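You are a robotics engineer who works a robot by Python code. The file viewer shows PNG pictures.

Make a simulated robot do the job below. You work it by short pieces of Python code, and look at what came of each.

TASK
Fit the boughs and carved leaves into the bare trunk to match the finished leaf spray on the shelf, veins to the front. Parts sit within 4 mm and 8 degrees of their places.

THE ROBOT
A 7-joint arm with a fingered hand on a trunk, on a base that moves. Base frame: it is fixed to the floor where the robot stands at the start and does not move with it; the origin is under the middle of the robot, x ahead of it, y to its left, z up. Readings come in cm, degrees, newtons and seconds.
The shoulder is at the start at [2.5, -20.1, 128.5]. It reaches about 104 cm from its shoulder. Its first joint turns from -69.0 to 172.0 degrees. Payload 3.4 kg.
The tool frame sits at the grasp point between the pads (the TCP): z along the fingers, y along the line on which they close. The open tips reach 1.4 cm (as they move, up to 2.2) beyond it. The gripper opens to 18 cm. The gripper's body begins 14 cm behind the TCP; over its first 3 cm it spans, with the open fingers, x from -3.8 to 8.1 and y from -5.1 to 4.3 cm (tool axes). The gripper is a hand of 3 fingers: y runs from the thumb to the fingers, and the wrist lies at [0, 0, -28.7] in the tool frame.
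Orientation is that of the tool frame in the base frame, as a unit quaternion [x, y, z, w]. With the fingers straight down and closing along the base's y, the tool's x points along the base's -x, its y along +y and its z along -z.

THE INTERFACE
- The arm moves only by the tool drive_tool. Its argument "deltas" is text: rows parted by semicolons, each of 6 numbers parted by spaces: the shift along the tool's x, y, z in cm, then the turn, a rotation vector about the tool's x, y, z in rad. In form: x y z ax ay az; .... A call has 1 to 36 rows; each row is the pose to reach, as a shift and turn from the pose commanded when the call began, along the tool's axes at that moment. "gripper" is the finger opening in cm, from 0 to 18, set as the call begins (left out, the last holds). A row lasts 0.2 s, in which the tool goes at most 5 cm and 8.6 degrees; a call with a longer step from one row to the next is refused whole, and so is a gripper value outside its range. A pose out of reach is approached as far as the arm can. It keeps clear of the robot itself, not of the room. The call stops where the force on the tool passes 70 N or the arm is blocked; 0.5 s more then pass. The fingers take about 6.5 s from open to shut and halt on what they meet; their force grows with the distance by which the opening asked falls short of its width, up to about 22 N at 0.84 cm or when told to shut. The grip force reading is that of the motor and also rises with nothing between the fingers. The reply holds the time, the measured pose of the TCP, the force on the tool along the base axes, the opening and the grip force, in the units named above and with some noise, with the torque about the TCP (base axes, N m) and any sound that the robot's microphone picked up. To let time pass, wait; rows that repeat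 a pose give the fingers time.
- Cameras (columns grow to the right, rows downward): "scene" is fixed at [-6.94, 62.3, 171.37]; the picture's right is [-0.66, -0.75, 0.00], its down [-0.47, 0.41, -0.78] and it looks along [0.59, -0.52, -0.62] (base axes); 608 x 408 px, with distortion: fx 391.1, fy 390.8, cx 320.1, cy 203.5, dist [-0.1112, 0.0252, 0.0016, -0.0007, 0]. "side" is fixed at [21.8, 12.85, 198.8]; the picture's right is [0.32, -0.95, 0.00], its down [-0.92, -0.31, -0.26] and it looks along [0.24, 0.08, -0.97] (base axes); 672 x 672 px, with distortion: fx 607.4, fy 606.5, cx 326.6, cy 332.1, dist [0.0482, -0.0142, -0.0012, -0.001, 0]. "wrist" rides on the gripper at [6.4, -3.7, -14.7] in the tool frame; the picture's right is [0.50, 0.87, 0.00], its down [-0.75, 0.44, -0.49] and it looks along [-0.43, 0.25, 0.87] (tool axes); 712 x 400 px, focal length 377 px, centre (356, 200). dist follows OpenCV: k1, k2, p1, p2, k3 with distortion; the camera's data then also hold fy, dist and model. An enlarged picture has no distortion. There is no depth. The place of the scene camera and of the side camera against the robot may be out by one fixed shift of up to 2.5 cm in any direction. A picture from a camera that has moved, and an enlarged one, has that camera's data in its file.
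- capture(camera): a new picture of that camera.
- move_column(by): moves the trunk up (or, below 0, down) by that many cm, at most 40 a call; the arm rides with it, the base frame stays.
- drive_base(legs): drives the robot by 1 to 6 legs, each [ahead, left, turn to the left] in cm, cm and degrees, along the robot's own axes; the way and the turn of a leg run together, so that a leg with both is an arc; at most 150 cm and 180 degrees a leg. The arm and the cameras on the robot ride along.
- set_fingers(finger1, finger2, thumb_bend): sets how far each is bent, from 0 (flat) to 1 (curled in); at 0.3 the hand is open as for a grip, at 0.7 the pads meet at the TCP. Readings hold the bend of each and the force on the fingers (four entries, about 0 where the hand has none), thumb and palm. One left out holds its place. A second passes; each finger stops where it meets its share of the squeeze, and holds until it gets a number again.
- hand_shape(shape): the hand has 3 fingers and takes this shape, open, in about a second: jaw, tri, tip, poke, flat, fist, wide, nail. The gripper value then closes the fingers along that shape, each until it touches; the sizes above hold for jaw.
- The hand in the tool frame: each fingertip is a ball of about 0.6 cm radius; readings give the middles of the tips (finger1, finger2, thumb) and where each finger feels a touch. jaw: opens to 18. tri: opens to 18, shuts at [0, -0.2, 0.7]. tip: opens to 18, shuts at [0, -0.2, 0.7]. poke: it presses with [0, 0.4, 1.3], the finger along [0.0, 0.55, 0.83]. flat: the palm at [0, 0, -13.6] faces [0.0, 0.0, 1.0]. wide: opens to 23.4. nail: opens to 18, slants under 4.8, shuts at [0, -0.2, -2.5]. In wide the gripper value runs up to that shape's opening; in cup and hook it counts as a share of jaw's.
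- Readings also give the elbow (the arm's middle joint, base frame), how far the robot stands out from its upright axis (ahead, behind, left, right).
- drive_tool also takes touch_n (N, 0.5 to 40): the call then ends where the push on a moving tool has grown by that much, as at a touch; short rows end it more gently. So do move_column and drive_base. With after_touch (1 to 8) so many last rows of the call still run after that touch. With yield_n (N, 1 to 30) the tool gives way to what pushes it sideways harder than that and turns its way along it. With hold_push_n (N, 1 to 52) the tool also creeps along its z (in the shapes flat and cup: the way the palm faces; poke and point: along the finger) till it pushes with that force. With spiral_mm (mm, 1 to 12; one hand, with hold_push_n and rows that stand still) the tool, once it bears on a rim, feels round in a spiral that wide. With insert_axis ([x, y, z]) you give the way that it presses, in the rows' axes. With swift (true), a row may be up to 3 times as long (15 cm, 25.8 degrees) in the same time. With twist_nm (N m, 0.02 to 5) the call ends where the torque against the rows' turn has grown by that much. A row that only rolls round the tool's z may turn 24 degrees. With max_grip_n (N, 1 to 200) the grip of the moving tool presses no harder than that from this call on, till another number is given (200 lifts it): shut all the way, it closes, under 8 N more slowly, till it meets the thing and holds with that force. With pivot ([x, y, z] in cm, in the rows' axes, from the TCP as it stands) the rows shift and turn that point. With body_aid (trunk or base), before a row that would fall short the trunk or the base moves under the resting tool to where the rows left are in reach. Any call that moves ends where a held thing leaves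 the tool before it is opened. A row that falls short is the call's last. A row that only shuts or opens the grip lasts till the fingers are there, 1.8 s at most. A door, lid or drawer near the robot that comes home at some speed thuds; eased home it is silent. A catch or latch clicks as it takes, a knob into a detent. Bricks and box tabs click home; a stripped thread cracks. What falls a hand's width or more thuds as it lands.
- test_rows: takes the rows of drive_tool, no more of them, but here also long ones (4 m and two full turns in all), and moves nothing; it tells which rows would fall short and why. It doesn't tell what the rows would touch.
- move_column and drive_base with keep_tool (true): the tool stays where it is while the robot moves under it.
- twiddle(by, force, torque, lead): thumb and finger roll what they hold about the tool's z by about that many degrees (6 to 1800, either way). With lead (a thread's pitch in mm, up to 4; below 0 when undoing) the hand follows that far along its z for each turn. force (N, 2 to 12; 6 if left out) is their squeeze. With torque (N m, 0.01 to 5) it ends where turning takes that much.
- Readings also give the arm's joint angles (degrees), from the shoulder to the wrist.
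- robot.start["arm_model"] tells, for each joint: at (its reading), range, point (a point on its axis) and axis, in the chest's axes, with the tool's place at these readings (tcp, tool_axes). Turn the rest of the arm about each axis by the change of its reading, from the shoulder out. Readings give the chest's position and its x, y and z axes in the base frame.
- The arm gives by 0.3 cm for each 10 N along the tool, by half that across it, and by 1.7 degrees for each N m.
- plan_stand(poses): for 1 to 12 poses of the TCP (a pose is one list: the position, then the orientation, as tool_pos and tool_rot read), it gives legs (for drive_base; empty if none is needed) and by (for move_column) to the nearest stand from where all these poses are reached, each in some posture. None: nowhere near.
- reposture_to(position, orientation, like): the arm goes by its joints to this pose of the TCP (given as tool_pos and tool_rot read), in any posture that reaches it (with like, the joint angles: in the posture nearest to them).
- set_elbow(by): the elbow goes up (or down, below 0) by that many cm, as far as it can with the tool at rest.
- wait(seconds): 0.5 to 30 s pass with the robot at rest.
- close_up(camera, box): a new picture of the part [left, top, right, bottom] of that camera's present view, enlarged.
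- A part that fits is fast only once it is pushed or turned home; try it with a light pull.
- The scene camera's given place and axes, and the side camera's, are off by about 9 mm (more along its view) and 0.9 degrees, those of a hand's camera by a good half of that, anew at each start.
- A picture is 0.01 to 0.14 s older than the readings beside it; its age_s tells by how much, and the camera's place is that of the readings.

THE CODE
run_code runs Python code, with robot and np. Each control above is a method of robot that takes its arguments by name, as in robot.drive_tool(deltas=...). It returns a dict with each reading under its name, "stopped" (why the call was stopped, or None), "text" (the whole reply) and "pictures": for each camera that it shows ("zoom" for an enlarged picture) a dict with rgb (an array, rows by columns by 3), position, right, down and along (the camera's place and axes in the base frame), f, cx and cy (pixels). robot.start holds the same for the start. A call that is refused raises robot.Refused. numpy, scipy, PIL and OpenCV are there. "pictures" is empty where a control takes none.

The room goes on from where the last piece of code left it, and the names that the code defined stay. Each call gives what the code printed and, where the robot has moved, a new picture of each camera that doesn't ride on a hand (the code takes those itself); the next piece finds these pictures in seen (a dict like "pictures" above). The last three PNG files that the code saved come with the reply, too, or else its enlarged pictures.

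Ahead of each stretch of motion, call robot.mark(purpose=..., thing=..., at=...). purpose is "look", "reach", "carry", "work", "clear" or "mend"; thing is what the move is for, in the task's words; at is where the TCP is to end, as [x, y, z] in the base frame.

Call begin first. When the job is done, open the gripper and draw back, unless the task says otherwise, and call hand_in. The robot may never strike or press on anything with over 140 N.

Request:
begin()

```text
The code runs in /workdir/runs/start0.
t: 0.0
tool_pos: [34.5, 11.06, 129.43]
tool_rot: [0.001, 1.0, 0.001, -0.001]
contact_force: [-0.3, -0.7, 0.7]
ft_torque: [-0.04, 0.03, 0.0]
finger_gap: 18.0
grip_force: 0.1
shape: jaw
bend: [0.3, 0.3, 0.3]
finger forces: [0.0, 0.0, 0.0, 0.0, 0.0, 0.1]
fingertips: [[8.35, 4.8, 0.74], [-8.31, 4.84, 0.73], [-0.08, -9.59, 0.68]]
joint angles: [129.8, 10.5, -90.9, 89.2, -51.9, 96.3, 170.6]
elbow: [32.39, -23.86, 152.32]
trunk travel left (down, up): [-39.1, 15.2]
robot x, y, heading: [-0.08, 0.28, 0.5]
stands out: [45.5, 25.6, 23.8, 30.3]
chest position: [0.91, -0.31, 128.39]
chest axes: [[0.9998, 0.0, -0.0205], [0.0, 1.0, 0.0019], [0.0205, -0.0019, 0.9998]]
at 0 s; pictures: scene, side
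```

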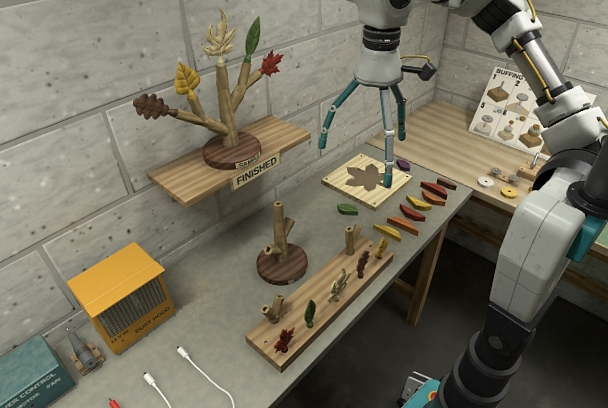

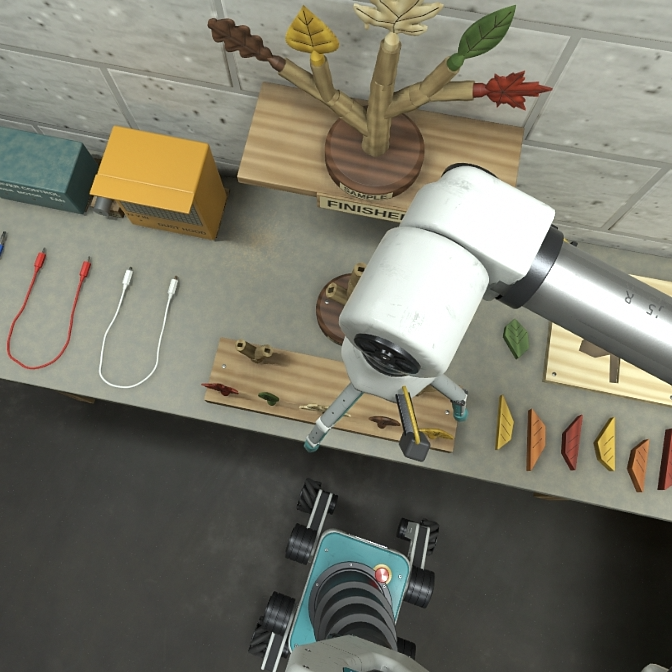

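```python
from PIL import Image
import os, json
print(os.getcwd())
print({k:(v if k!='pictures' else list(v.keys())) for k,v in robot.start.items()})
def save(p,name):
    Image.fromarray(np.asarray(p['rgb']).astype(np.uint8)).save(name)
def zoom(cam,box,name):
    r=robot.close_up(camera=cam,box=box)
    p=r['pictures']['zoom']
    save(p,name)
    print(name,p['rgb'].shape,{k:v for k,v in p.items() if k!='rgb'})
    return p
z1=zoom('scene',[120,0,320,200],'z1.png')
z2=zoom('scene',[230,190,410,380],'z2.png')
z3=zoom('side',[195,0,565,240],'z3.png')
```

```text
/workdir/runs/start0
{'stopped': None, 'text': 't: 0.0\ntool_pos: [34.5, 11.06, 129.43]\ntool_rot: [0.001, 1.0, 0.001, -0.001]\ncontact_force: [-0.3, -0.7, 0.7]\nft_torque: [-0.04, 0.03, 0.0]\nfinger_gap: 18.0\ngrip_force: 0.1\nshape: jaw\nbend: [0.3, 0.3, 0.3]\nfinger forces: [0.0, 0.0, 0.0, 0.0, 0.0, 0.1]\nfingertips: [[8.35, 4.8, 0.74], [-8.31, 4.84, 0.73], [-0.08, -9.59, 0.68]]\njoint angles: [129.8, 10.5, -90.9, 89.2, -51.9, 96.3, 170.6]\nelbow: [32.39, -23.86, 152.32]\ntrunk travel left (down, up): [-39.1, 15.2]\nrobot x, y, heading: [-0.08, 0.28, 0.5]\nstands out: [45.5, 25.6, 23.8, 30.3]\nchest position: [0.91, -0.31, 128.39]\nchest axes: [[0.9998, 0.0, -0.0205], [0.0, 1.0, 0.0019], [0.0205, -0.0019, 0.9998]]', 't': 0.0, 'tool_pos': [34.5, 11.06, 129.43], 'tool_rot': [0.001, 1.0, 0.001, -0.001], 'contact_force': [-0.3, -0.7, 0.7], 'ft_torque': [-0.04, 0.03, 0.0], 'finger_gap': 18.0, 'grip_force': 0.1, 'shape': 'jaw', 'bend': [0.3, 0.3, 0.3], 'finger forces': [0.0, 0.0, 0.0, 0.0, 0.0, 0.1], 'fingertips': [[8.35, 4.8, 0.74], [-8.31, 4.84, 0.73], [-0.08, -9.59, 0.68]], 'joint angles': [129.8, 10.5, -90.9, 89.2, -51.9, 96.3, 170.6], 'elbow': [32.39, -23.86, 152.32], 'trunk travel left (down, up)': [-39.1, 15.2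], 'robot x, y, heading': [-0.08, 0.28, 0.5], 'stands out': [45.5, 25.6, 23.8, 30.3], 'chest position': [0.91, -0.31, 128.39], 'chest axes': [[0.9998, 0.0, -0.0205], [0.0, 1.0, 0.0019], [0.0205, -0.0019, 0.9998]], 'pictures': ['scene', 'wrist', 'side'], 'arm_model': {'at': [129.81, 10.47, -90.93, 89.25, -51.92, 96.3, 170.62], 'range': [[-66.0, 170.0], [-23.0, 147.0], [-147.0, 147.0], [2.0, 144.0], [-164.0, 164.0], [-115.0, 115.0], [-172.0, 172.0]], 'point': [[1.66, -12.36, 0.08], [1.66, -19.85, 0.09], [10.36, -21.94, 7.39], [31.14, -23.64, 24.74], [35.37, -13.11, 28.02], [32.68, 11.66, 30.54], [32.8, 11.65, 25.04]], 'axis': [[0.0, -1.0, 0.0019], [0.6422, -0.0015, -0.7665], [0.7537, -0.1806, 0.6319], [-0.6399, 0.0175, 0.7683], [0.1596, 0.981, 0.1106], [-0.9864, 0.1631, -0.0224], [0.0223, -0.0028, -0.9997]], 'slides': [False, False, False, False, False, False, False], 'tcp': [33.32, 11.58, 1.83], 'tool_axes': [[-0.9998, 0.0001, -0.0223], [0.0002, 1.0, -0.0028], [0.0223, -0.0028, -0.9997]]}}
z1.png (410, 608, 3) {'position': array([ -6.94,  62.3 , 171.37]), 'right': array([-0.6599, -0.7514,  0.    ]), 'down': array([-0.4676,  0.4107, -0.7828]), 'along': array([ 0.5881, -0.5165, -0.6223]), 'f': 751.3, 'cx': 508.0, 'cy': 416.3, 'age_s': 0.131}
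z2.png (410, 608, 3) {'position': array([ -6.94,  62.3 , 171.37]), 'right': array([-0.6599, -0.7514,  0.    ]), 'down': array([-0.4676,  0.4107, -0.7828]), 'along': array([ 0.5881, -0.5165, -0.6223]), 'f': 821.1, 'cx': 303.9, 'cy': 28.6, 'age_s': 0.131}
z3.png (672, 672, 3) {'position': array([ 21.8 ,  12.85, 198.8 ]), 'right': array([ 0.3191, -0.9477,  0.    ]), 'down': array([-0.9156, -0.3083, -0.2582]), 'along': array([ 0.2447,  0.0824, -0.9661]), 'f': 1109.9, 'cx': 239.3, 'cy': 627.3, 'age_s': 0.136}
at 0 s; pictures: z1.png, z2.png, z3.png
```

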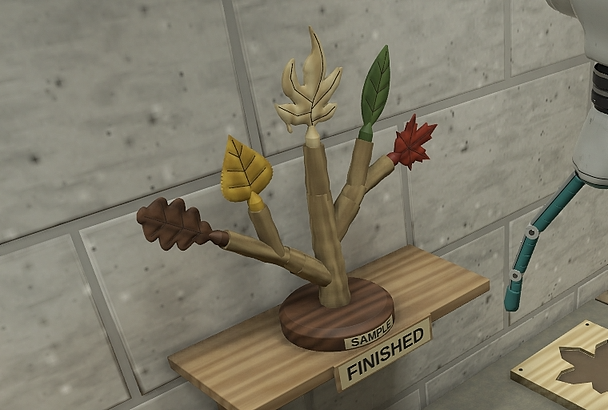

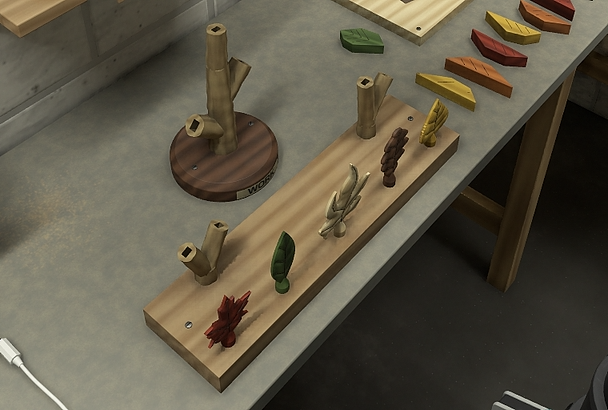

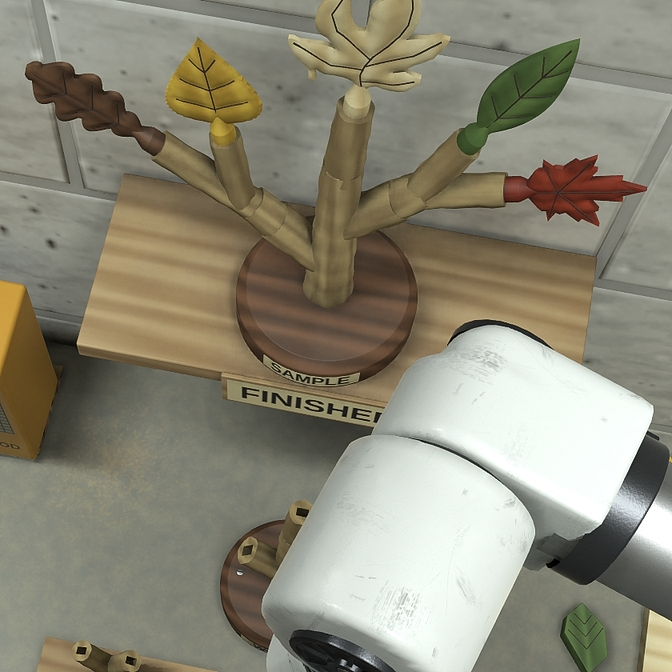

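```python
w=robot.capture(camera='wrist')['pictures']['wrist']; save(w,'w0.png'); print({k:v for k,v in w.items() if k!='rgb'})
w0=w
z4=zoom('scene',[240,195,340,295],'z4.png')
z5=zoom('side',[195,320,335,440],'z5.png')
```

```text
{'position': array([ 28.08,   7.48, 144.25]), 'right': array([-0.4996,  0.8662,  0.002 ]), 'down': array([0.7543, 0.4339, 0.4928]), 'along': array([ 0.426 ,  0.2477, -0.8701]), 'f': 376.6, 'cx': 356.0, 'cy': 200.0, 'age_s': 0.11}
z4.png (410, 608, 3) {'position': array([ -6.94,  62.3 , 171.37]), 'right': array([-0.6599, -0.7514,  0.    ]), 'down': array([-0.4676,  0.4107, -0.7828]), 'along': array([ 0.5881, -0.5165, -0.6223]), 'f': 1587.0, 'cx': 427.3, 'cy': 34.6, 'age_s': 0.131}
z5.png (672, 672, 3) {'position': array([ 21.8 ,  12.85, 198.8 ]), 'right': array([ 0.3191, -0.9477,  0.    ]), 'down': array([-0.9156, -0.3083, -0.2582]), 'along': array([ 0.2447,  0.0824, -0.9661]), 'f': 2923.7, 'cx': 631.3, 'cy': 105.2, 'age_s': 0.136}
at 0 s; pictures: w0.png, z4.png, z5.png
```

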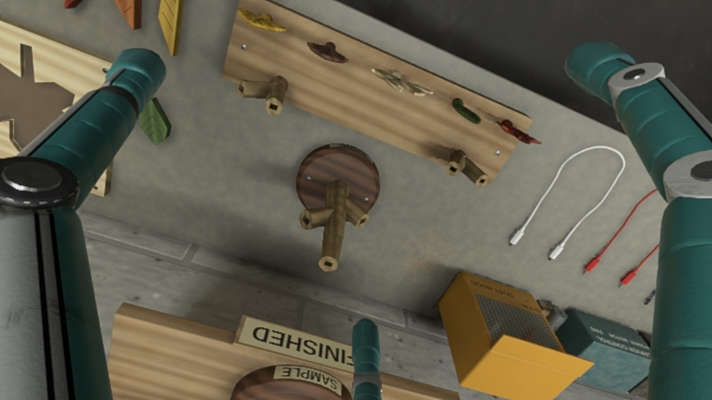

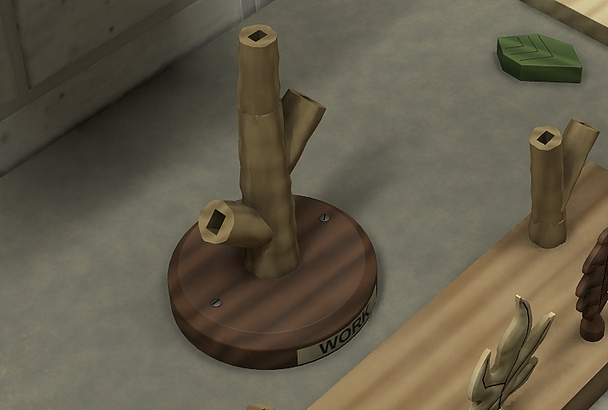

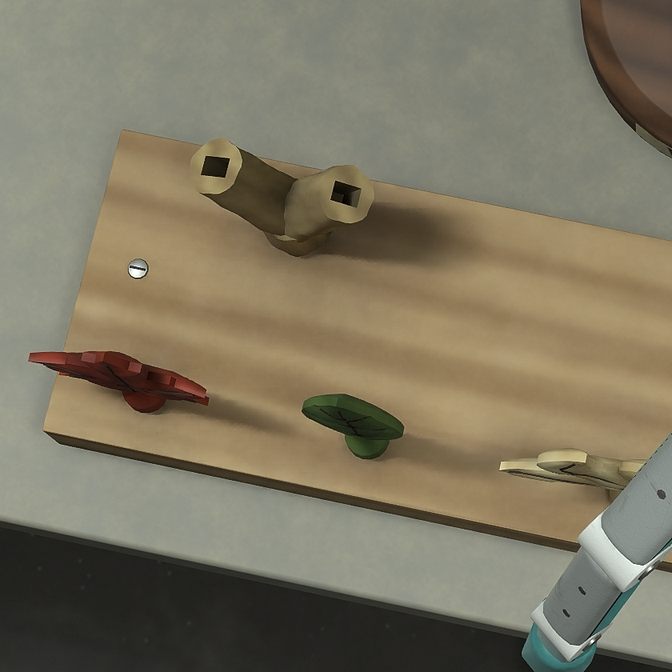

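```python
wz1=zoom('wrist',[275,135,405,280],'wz1.png')
wz2=zoom('wrist',[215,0,365,125],'wz2.png')
wz3=zoom('wrist',[425,85,555,200],'wz3.png')
```

```text
wz1.png (400, 712, 3) {'position': array([ 28.08,   7.48, 144.25]), 'right': array([-0.4996,  0.8662,  0.002 ]), 'down': array([0.7543, 0.4339, 0.4928]), 'along': array([ 0.426 ,  0.2477, -0.8701]), 'f': 1038.9, 'cx': 400.1, 'cy': 179.3, 'age_s': 0.11}
wz2.png (400, 712, 3) {'position': array([ 28.08,   7.48, 144.25]), 'right': array([-0.4996,  0.8662,  0.002 ]), 'down': array([0.7543, 0.4339, 0.4928]), 'along': array([ 0.426 ,  0.2477, -0.8701]), 'f': 1205.1, 'cx': 567.2, 'cy': 640.0, 'age_s': 0.11}
wz3.png (400, 712, 3) {'position': array([ 28.08,   7.48, 144.25]), 'right': array([-0.4996,  0.8662,  0.002 ]), 'down': array([0.7543, 0.4339, 0.4928]), 'along': array([ 0.426 ,  0.2477, -0.8701]), 'f': 1309.9, 'cx': -110.1, 'cy': 400.0, 'age_s': 0.11}
at 0 s; pictures: wz1.png, wz2.png, wz3.png
```

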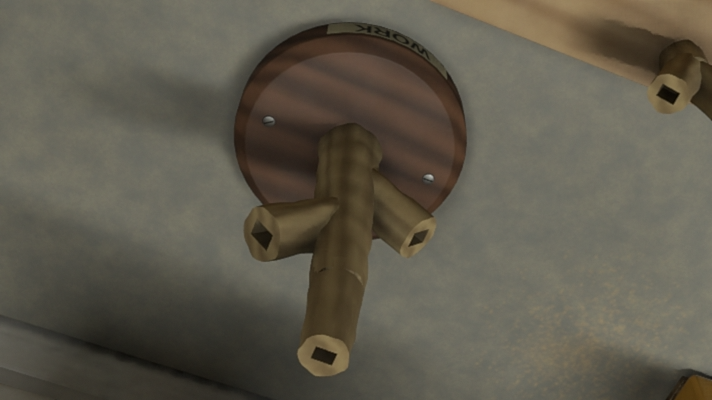

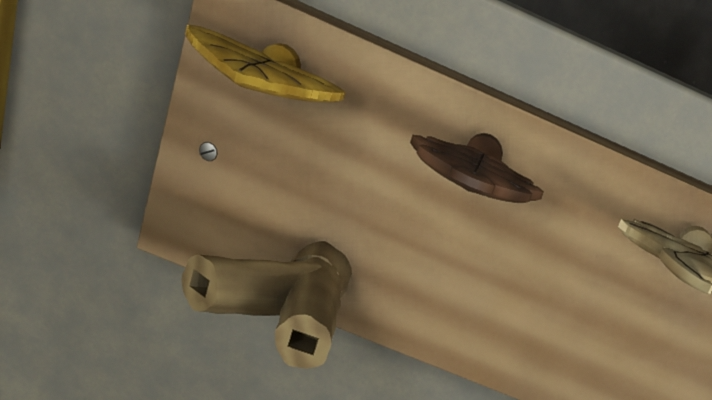

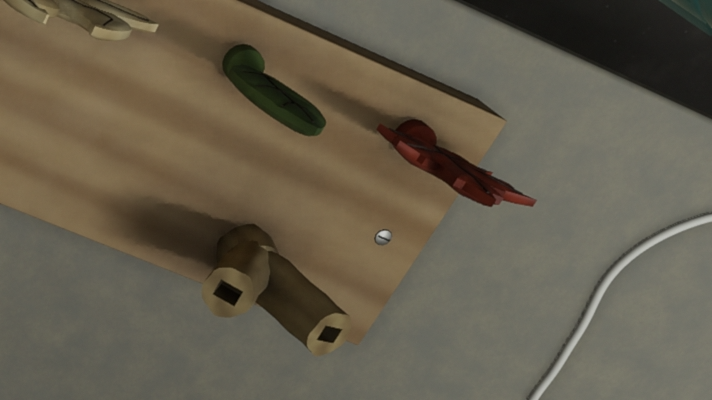

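```python
np.set_printoptions(precision=3,suppress=True,linewidth=150)
from scipy.spatial.transform import Rotation as Rot
def ray(p,u,v):
    d=np.array(p['right'])*(u-p['cx'])/p['f']+np.array(p['down'])*(v-p['cy'])/p['f']+np.array(p['along'])
    return np.array(p['position'],float),d/np.linalg.norm(d)
def proj(p,X):
    d=np.asarray(X,float)-np.array(p['position'])
    z=d@np.array(p['along'])
    return np.stack([p['cx']+p['f']*(d@np.array(p['right']))/z,p['cy']+p['f']*(d@np.array(p['down']))/z],-1)
def tri(obs):
    A=np.zeros((3,3));b=np.zeros(3);rs=[]
    for p,u,v in obs:
        o,d=ray(p,u,v);M=np.eye(3)-np.outer(d,d);A+=M;b+=M@o;rs.append((o,M))
    X=np.linalg.solve(A,b)
    return X,[round(float(np.linalg.norm(M@(X-o))),2) for o,M in rs]
print('trunk top',tri([(z4,257.5,36),(wz1,324,356),(z3,302,512)]))
print('trunk L',tri([(z4,216,221),(wz1,420,238),(z3,248,549)]))
print('trunk R',tri([(z4,305,98),(wz1,261,236)]))
print('screw L',tri([(z4,216,303),(wz1,428,178),(z3,240,572)]))
print('screw R',tri([(z4,324,217),(wz1,268,121)]))
print('bR top',tri([(z4,545,137),(wz2,303,342)]))
print('bR side',tri([(z4,583,124),(wz2,199,283)]))
print('bL top',tri([(z2,218,226),(wz3,228,292),(z5,346,193)]))
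print('bL side',tri([(z2,187,251),(wz3,329,334),(z5,215,166)]))
print('rack screw L',tri([(z2,188.5,324.5),(wz3,383,237),(z5,137.5,268)]))
print('rack screw R',tri([(z2,410,118),(wz2,207,151)]))
```

```text
trunk top (array([ 55.975,  19.189, 109.585]), [1.76, 1.48, 0.58])
trunk L (array([55.283, 23.863, 97.406]), [1.76, 1.47, 0.67])
trunk R (array([ 56.367,  15.807, 102.451]), [1.61, 1.61])
screw L (array([55.1  , 24.578, 90.344]), [1.82, 1.4, 0.7])
screw R (array([56.168, 14.829, 91.182]), [1.59, 1.59])
bR top (array([ 44.043,   5.932, 102.227]), [1.25, 1.25])
bR side (array([ 44.471,   1.81 , 100.705]), [1.27, 1.27])
bL top (array([41.47 , 30.63 , 96.934]), [1.56, 1.19, 0.49])
bL side (array([40.854, 35.281, 97.162]), [1.52, 1.2, 0.4])
rack screw L (array([37.486, 38.157, 90.343]), [1.49, 1.13, 0.43])
rack screw R (array([41.84 , -0.861, 93.397]), [1.11, 1.11])
at 0 s; pictures: none, as the robot has not moved
```

```python
import time, cv2
SZ={'scene':(608,408),'side':(672,672),'wrist':(712,400)}
F0={'scene':391.1,'side':607.4,'wrist':376.6}
def cu(cam,box):
    r=robot.close_up(camera=cam,box=[float(b) for b in box]); p=r['pictures']['zoom']; p['cam']=cam
    p['reply']={k:v for k,v in r.items() if k!='pictures'}
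    return p
t=time.time()
p=cu('wrist',[280,200,280+712/6,200+400/6]); print(time.time()-t,{k:v for k,v in p.items() if k!='rgb'})
save(p,'a.png')
t=time.time()
p=cu('scene',[235,190,235+608/6,190+408/6]); print(time.time()-t,{k:v for k,v in p.items() if k!='rgb'})
save(p,'b.png')
t=time.time()
p=cu('side',[290,240,290+112,240+112]); print(time.time()-t,{k:v for k,v in p.items() if k!='rgb'})
save(p,'c.png')
```

```text
0.695570707321167 {'position': array([ 28.08,   7.48, 144.25]), 'right': array([-0.5  ,  0.866,  0.002]), 'down': array([0.754, 0.434, 0.493]), 'along': array([ 0.426,  0.248, -0.87 ]), 'f': 2258.5, 'cx': 455.9, 'cy': 0.0, 'age_s': 0.11, 'cam': 'wrist', 'reply': {'stopped': None, 'text': '6.00 times; it has an f, cx and cy of its own', '6.00 times; it has an f, cx and cy of its own': ''}}
0.609619140625 {'position': array([ -6.94,  62.3 , 171.37]), 'right': array([-0.66 , -0.751,  0.   ]), 'down': array([-0.468,  0.411, -0.783]), 'along': array([ 0.588, -0.516, -0.622]), 'f': 2332.2, 'cx': 510.8, 'cy': 81.6, 'age_s': 0.131, 'cam': 'scene', 'reply': {'stopped': None, 'text': '5.96 times; it has an f, cx and cy of its own', '5.96 times; it has an f, cx and cy of its own': ''}}
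0.9004039764404297 {'position': array([ 21.8 ,  12.85, 198.8 ]), 'right': array([ 0.319, -0.948,  0.   ]), 'down': array([-0.916, -0.308, -0.258]), 'along': array([ 0.245,  0.082, -0.966]), 'f': 3642.3, 'cx': 219.7, 'cy': 552.3, 'age_s': 0.136, 'cam': 'side', 'reply': {'stopped': None, 'text': '6.00 times; it has an f, cx and cy of its own', '6.00 times; it has an f, cx and cy of its own': ''}}
at 0 s; pictures: a.png, b.png, c.png
```

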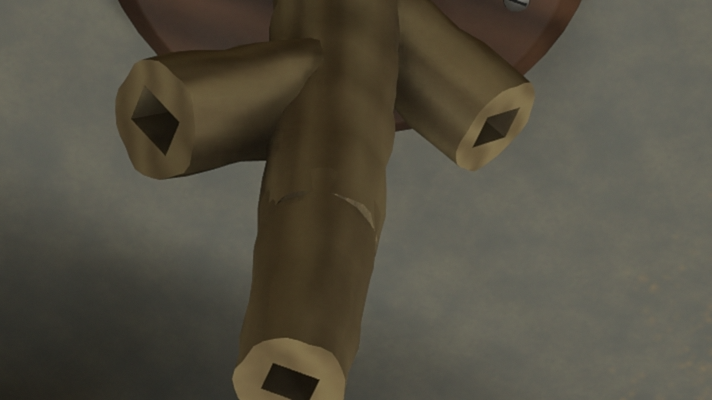

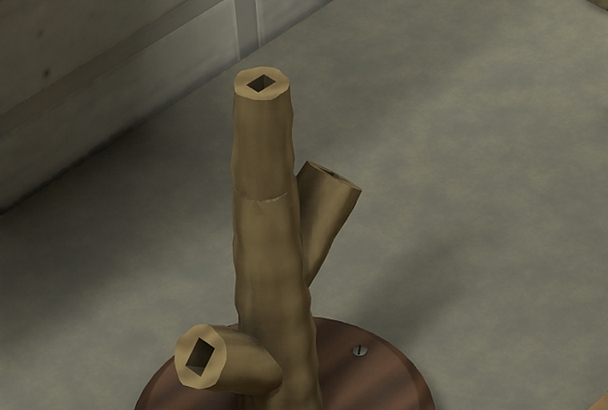

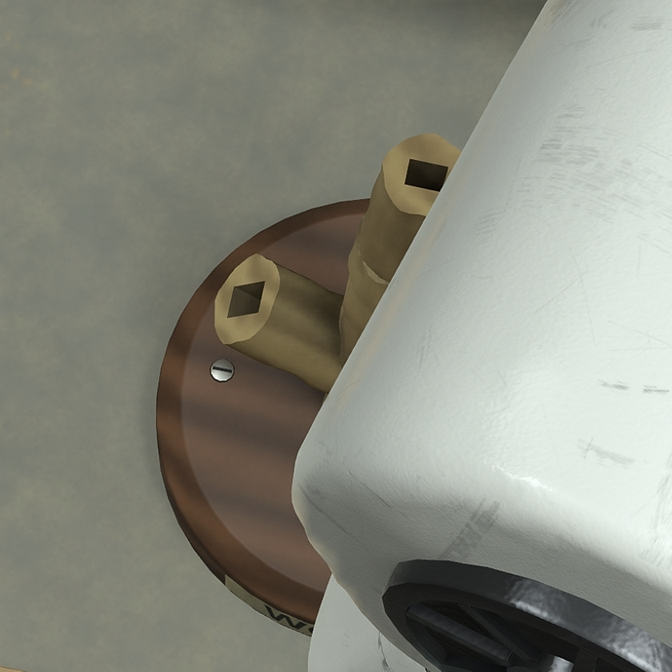

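```python
import pickle
from PIL import ImageDraw
def mosaic(cam,box,z=6):
    W,H=SZ[cam]; bw,bh=W/z,H/z
    l,t,r,b=box
    def starts(a,b_,s,M):
        n=max(1,int(np.ceil((b_-a-s)/(s*0.9)))+1)
        xs=np.linspace(a,b_-s,n) if n>1 else [(a+b_-s)/2]
        return [min(max(x,0),M-s) for x in xs]
    tiles=[cu(cam,[x,y,x+bw,y+bh]) for y in starts(t,b,bh,H) for x in starts(l,r,bw,W)]
    f=F0[cam]*z
    x0=min(-p['cx']/p['f'] for p in tiles);x1=max((p['rgb'].shape[1]-p['cx'])/p['f'] for p in tiles)
    y0=min(-p['cy']/p['f'] for p in tiles);y1=max((p['rgb'].shape[0]-p['cy'])/p['f'] for p in tiles)
    cx,cy=-x0*f,-y0*f; Wm,Hm=int((x1-x0)*f),int((y1-y0)*f)
    acc=np.zeros((Hm,Wm,3),np.float32);wt=np.zeros((Hm,Wm),np.float32)
    for p in tiles:
        s=f/p['f']
        M=np.array([[s,0,cx-0.5+s*(0.5-p['cx'])],[0,s,cy-0.5+s*(0.5-p['cy'])]])
        h,w_=p['rgb'].shape[:2]
        m=np.minimum.outer(np.minimum(np.arange(h),np.arange(h)[::-1]),np.minimum(np.arange(w_),np.arange(w_)[::-1])).astype(np.float32)
        m=np.clip(m,0,20)
        mw=cv2.warpAffine(m,M,(Wm,Hm))
        acc+=cv2.warpAffine(p['rgb'].astype(np.float32),M,(Wm,Hm),flags=cv2.INTER_CUBIC,borderMode=cv2.BORDER_REPLICATE)*mw[...,None];wt+=mw
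    out={k:np.mean([np.array(p[k],float) for p in tiles],0) for k in('position','right','down','along')}
    out.update(rgb=np.clip(acc/np.maximum(wt,1e-6)[...,None],0,255).astype(np.uint8),f=f,cx=cx,cy=cy,cam=cam)
    return out
def crop(p,c,half,scale,gamma=1.0,pts=None,lines=None,step=None):
    if np.isscalar(half): half=(half,half)
    x0,y0=int(round(c[0]-half[0])),int(round(c[1]-half[1]))
    im=Image.fromarray(p['rgb']).crop((x0,y0,x0+2*half[0],y0+2*half[1]))
    im=im.resize((int(2*half[0]*scale),int(2*half[1]*scale)),Image.BICUBIC if scale>=1 else Image.LANCZOS)
    if gamma!=1: im=Image.fromarray((255*(np.asarray(im)/255.)**gamma).astype(np.uint8))
    d=ImageDraw.Draw(im)
    if step is None:
        step=min(s for s in(5,10,20,50,100,200,500,1000) if s*scale>=48)
    for x in range((x0//step+1)*step,x0+2*half[0],step):
        d.line([((x-x0)*scale,0),((x-x0)*scale,8)],fill=(0,255,255));d.text(((x-x0)*scale+2,8),str(x),fill=(0,255,255))
    for y in range((y0//step+1)*step,y0+2*half[1],step):
        d.line([(0,(y-y0)*scale),(8,(y-y0)*scale)],fill=(0,255,255));d.text((10,(y-y0)*scale-5),str(y),fill=(0,255,255))
    if lines is not None:
        for L in lines:
            d.line([((q[0]-x0)*scale,(q[1]-y0)*scale) for q in L],fill=(255,0,255),width=1)
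    if pts is not None:
        for i,q in enumerate(pts):
            x,y=(q[0]-x0)*scale,(q[1]-y0)*scale
            d.ellipse([x-2,y-2,x+2,y+2],outline=(255,0,0));d.text((x+4,y-10),str(i),fill=(255,0,0))
    return im
def sheet(ims,name,cols=3):
    w=max(i.width for i in ims);h=max(i.height for i in ims);rows=(len(ims)+cols-1)//cols
    S=Image.new('RGB',(w*min(cols,len(ims)),h*rows))
    for k,i in enumerate(ims):S.paste(i,((k%cols)*w,(k//cols)*h))
    S.save(name)
def whole(p,name,maxw=1400,gamma=1.0,**k):
    h,w=p['rgb'].shape[:2];s=min(1,maxw/max(w,h))
    crop(p,(w//2,h//2),(w//2,h//2),s,gamma,**k).save(name);print(name,'scale',round(s,4),(w,h))
V={}
t=time.time()
V['w0']=mosaic('wrist',[205,0,560,400])
V['sc0']=mosaic('scene',[120,0,440,385])
V['sd0']=mosaic('side',[190,0,570,470])
print(time.time()-t)
for k in V: whole(V[k],k+'.png')
```

```text
58.29011607170105
w0.png scale 0.5836 (2130, 2399)
sc0.png scale 0.5726 (2055, 2445)
sd0.png scale 0.5 (2273, 2800)
at 0 s; pictures: w0.png, sc0.png, sd0.png
```

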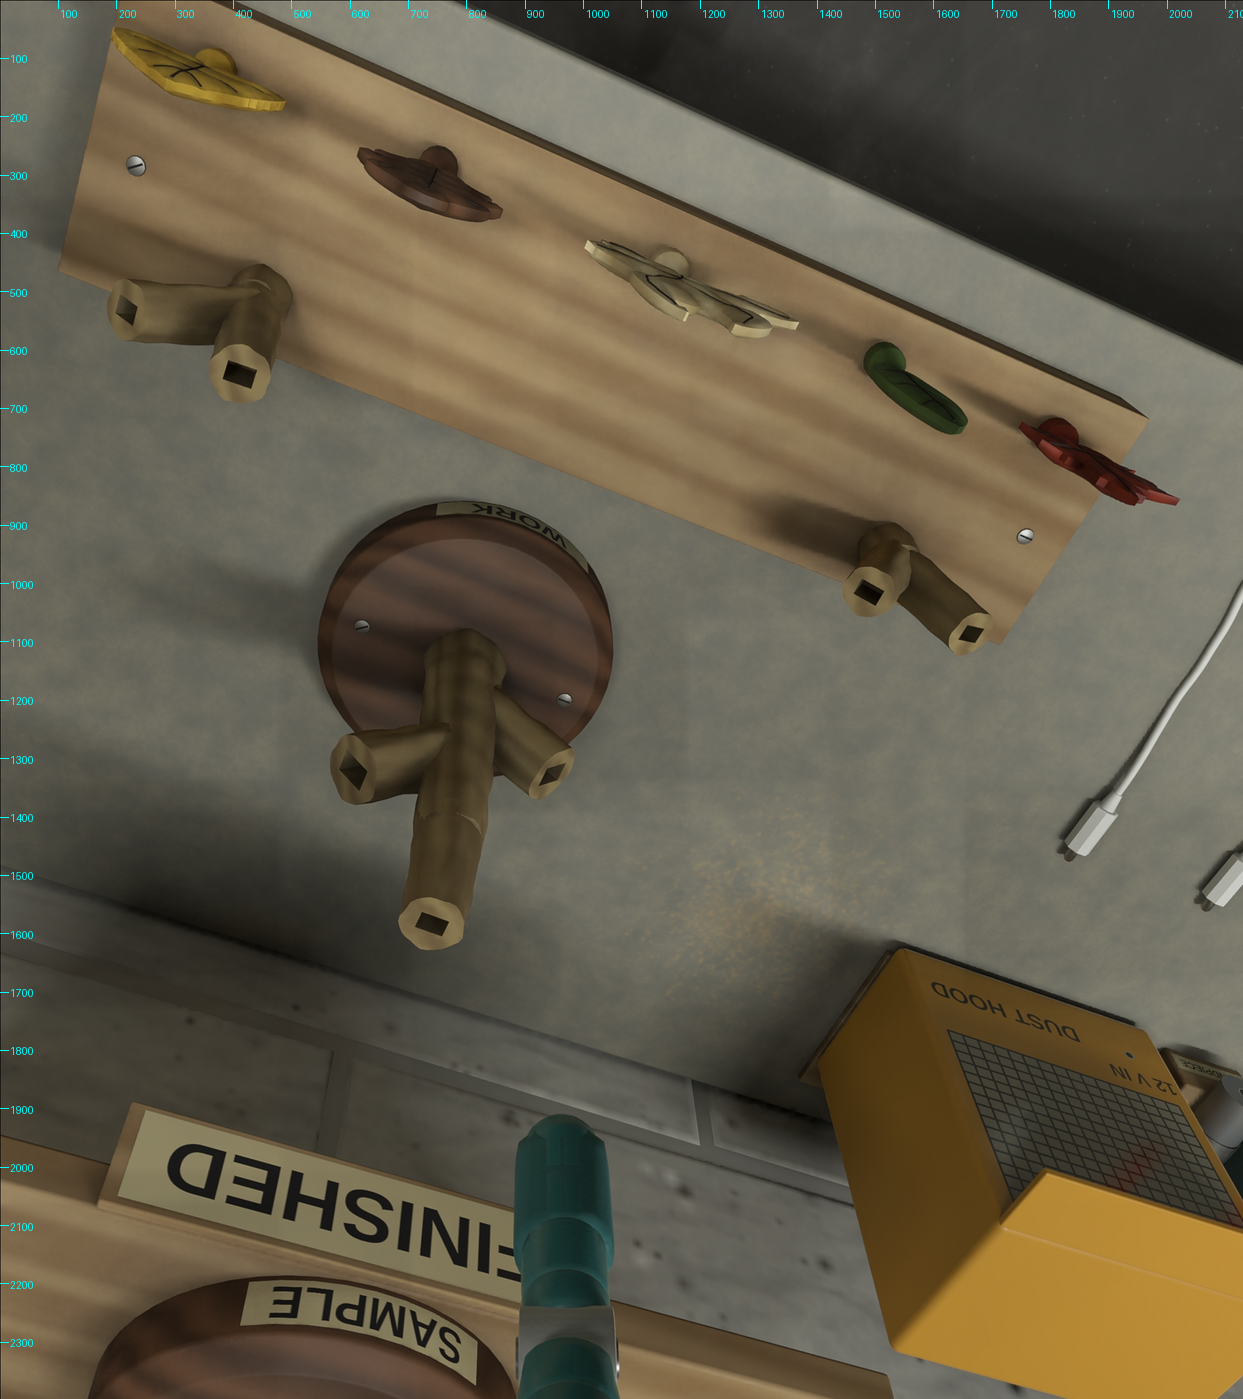

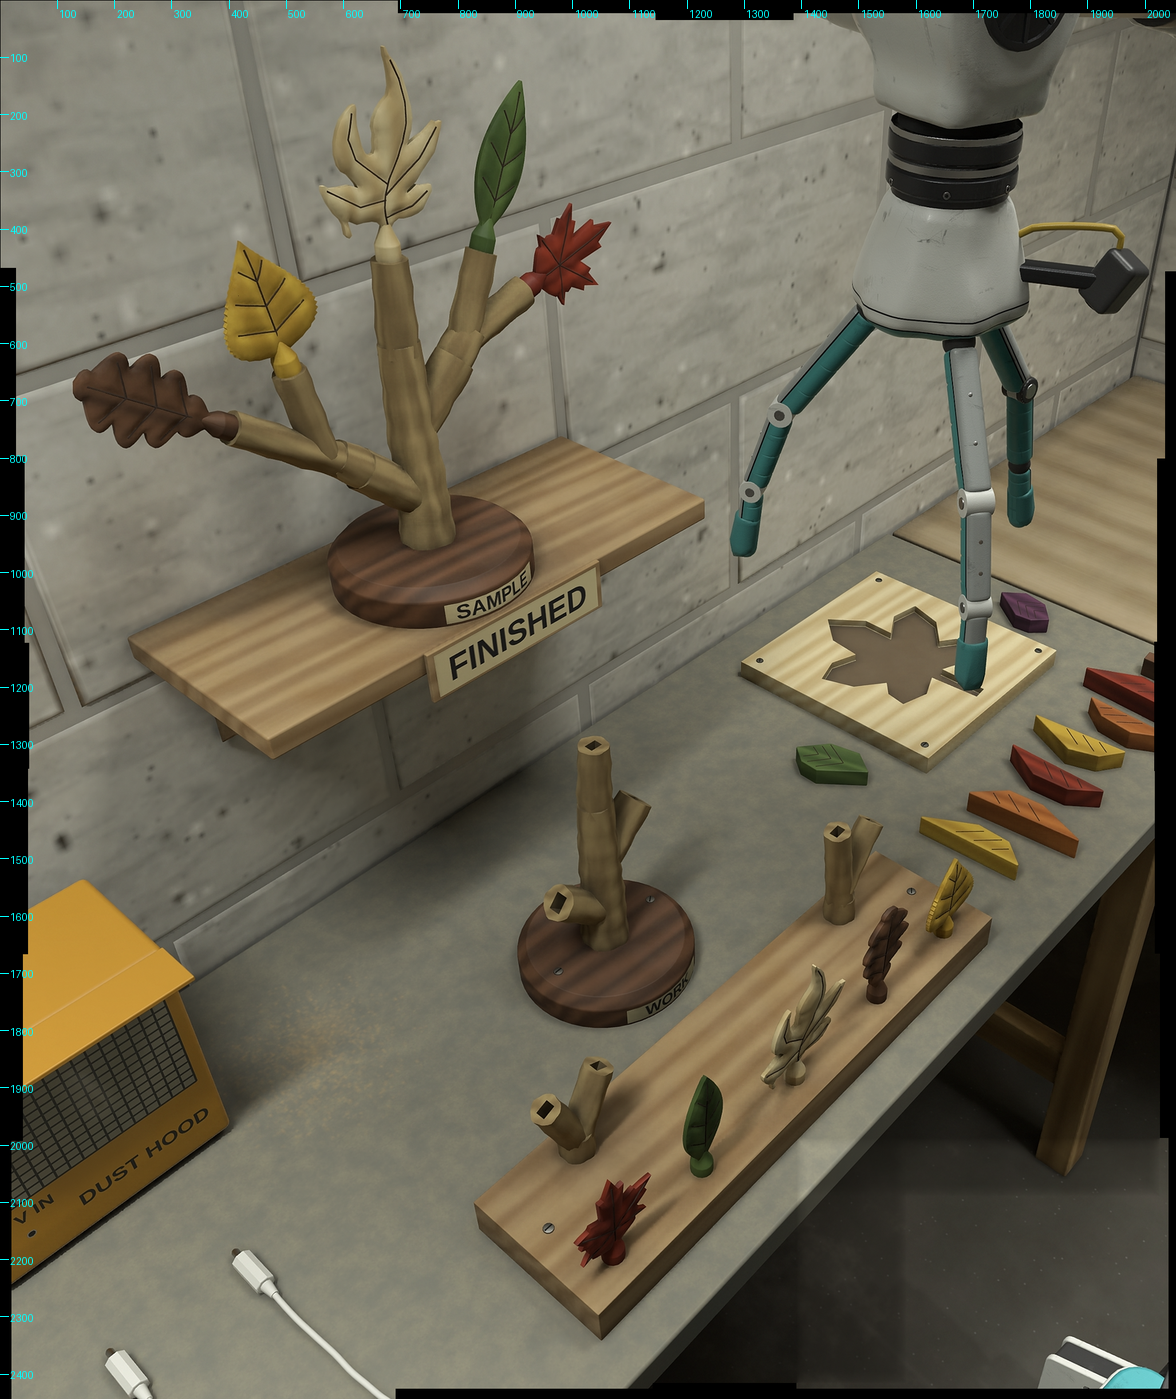

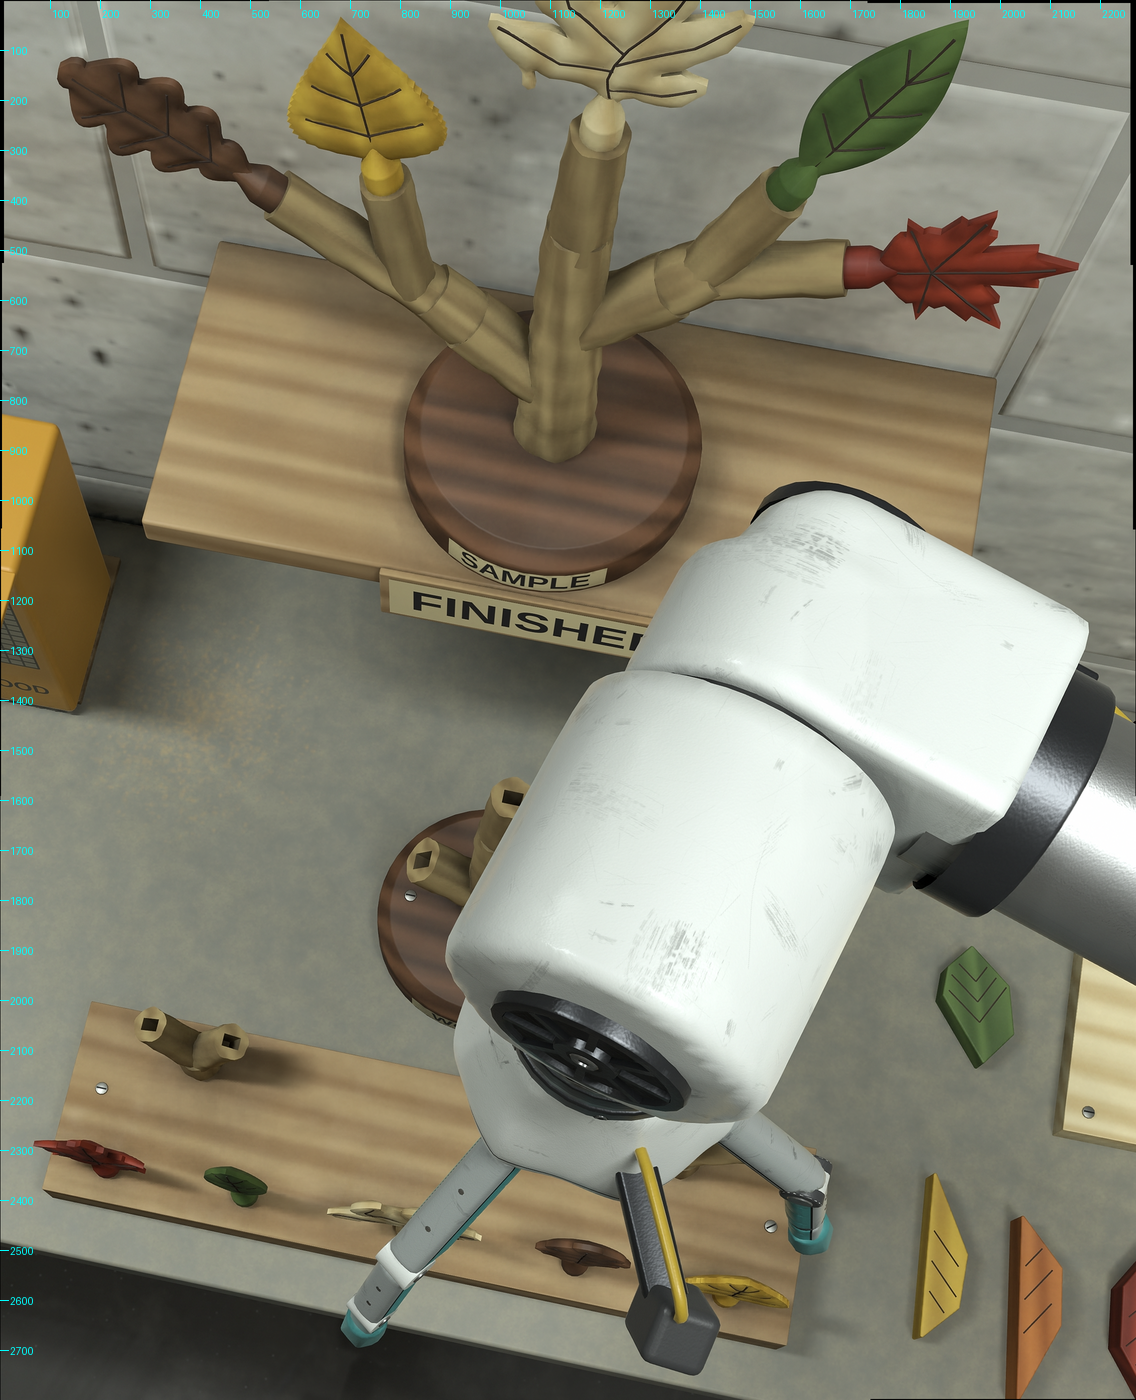

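```python
A={'w0':{k:np.array(v)/.5836 for k,v in dict(bRs=(126,310),bRt=(239,374),bLt=(869,592),bLs=(971,634),tR=(353,772),tL=(552,774),tT=(432,923),rsR=(135,165),rsL=(1026,536),tsR=(362,626),tsL=(565,699)).items()},
'sc0':{k:np.array(v)/.5726 for k,v in dict(bRs=(868,821),bRt=(837,831),bLt=(598,1066),bLs=(545,1110),tR=(636,799),tL=(559,903),tT=(593,745),rsR=(911,891),rsL=(548,1228),tsR=(651,899),tsL=(558,971)).items()},
'sd0':{k:np.array(v)/.5 for k,v in dict(bLt=(231,1042),bLs=(150,1025),tL=(423,860),tT=(511,797),rsR=(770,1226),rsL=(101,1088),tsL=(410,896)).items()}}
for v in A:
    ims=[]
    for k,c in A[v].items():
        im=crop(V[v],c,40,4.5,0.7);ImageDraw.Draw(im).text((150,340),k,fill=(255,255,0));ims.append(im)
    sheet(ims,v+'_s.png',4)
```

```text
at 0 s; pictures: w0_s.png, sc0_s.png, sd0_s.png
```

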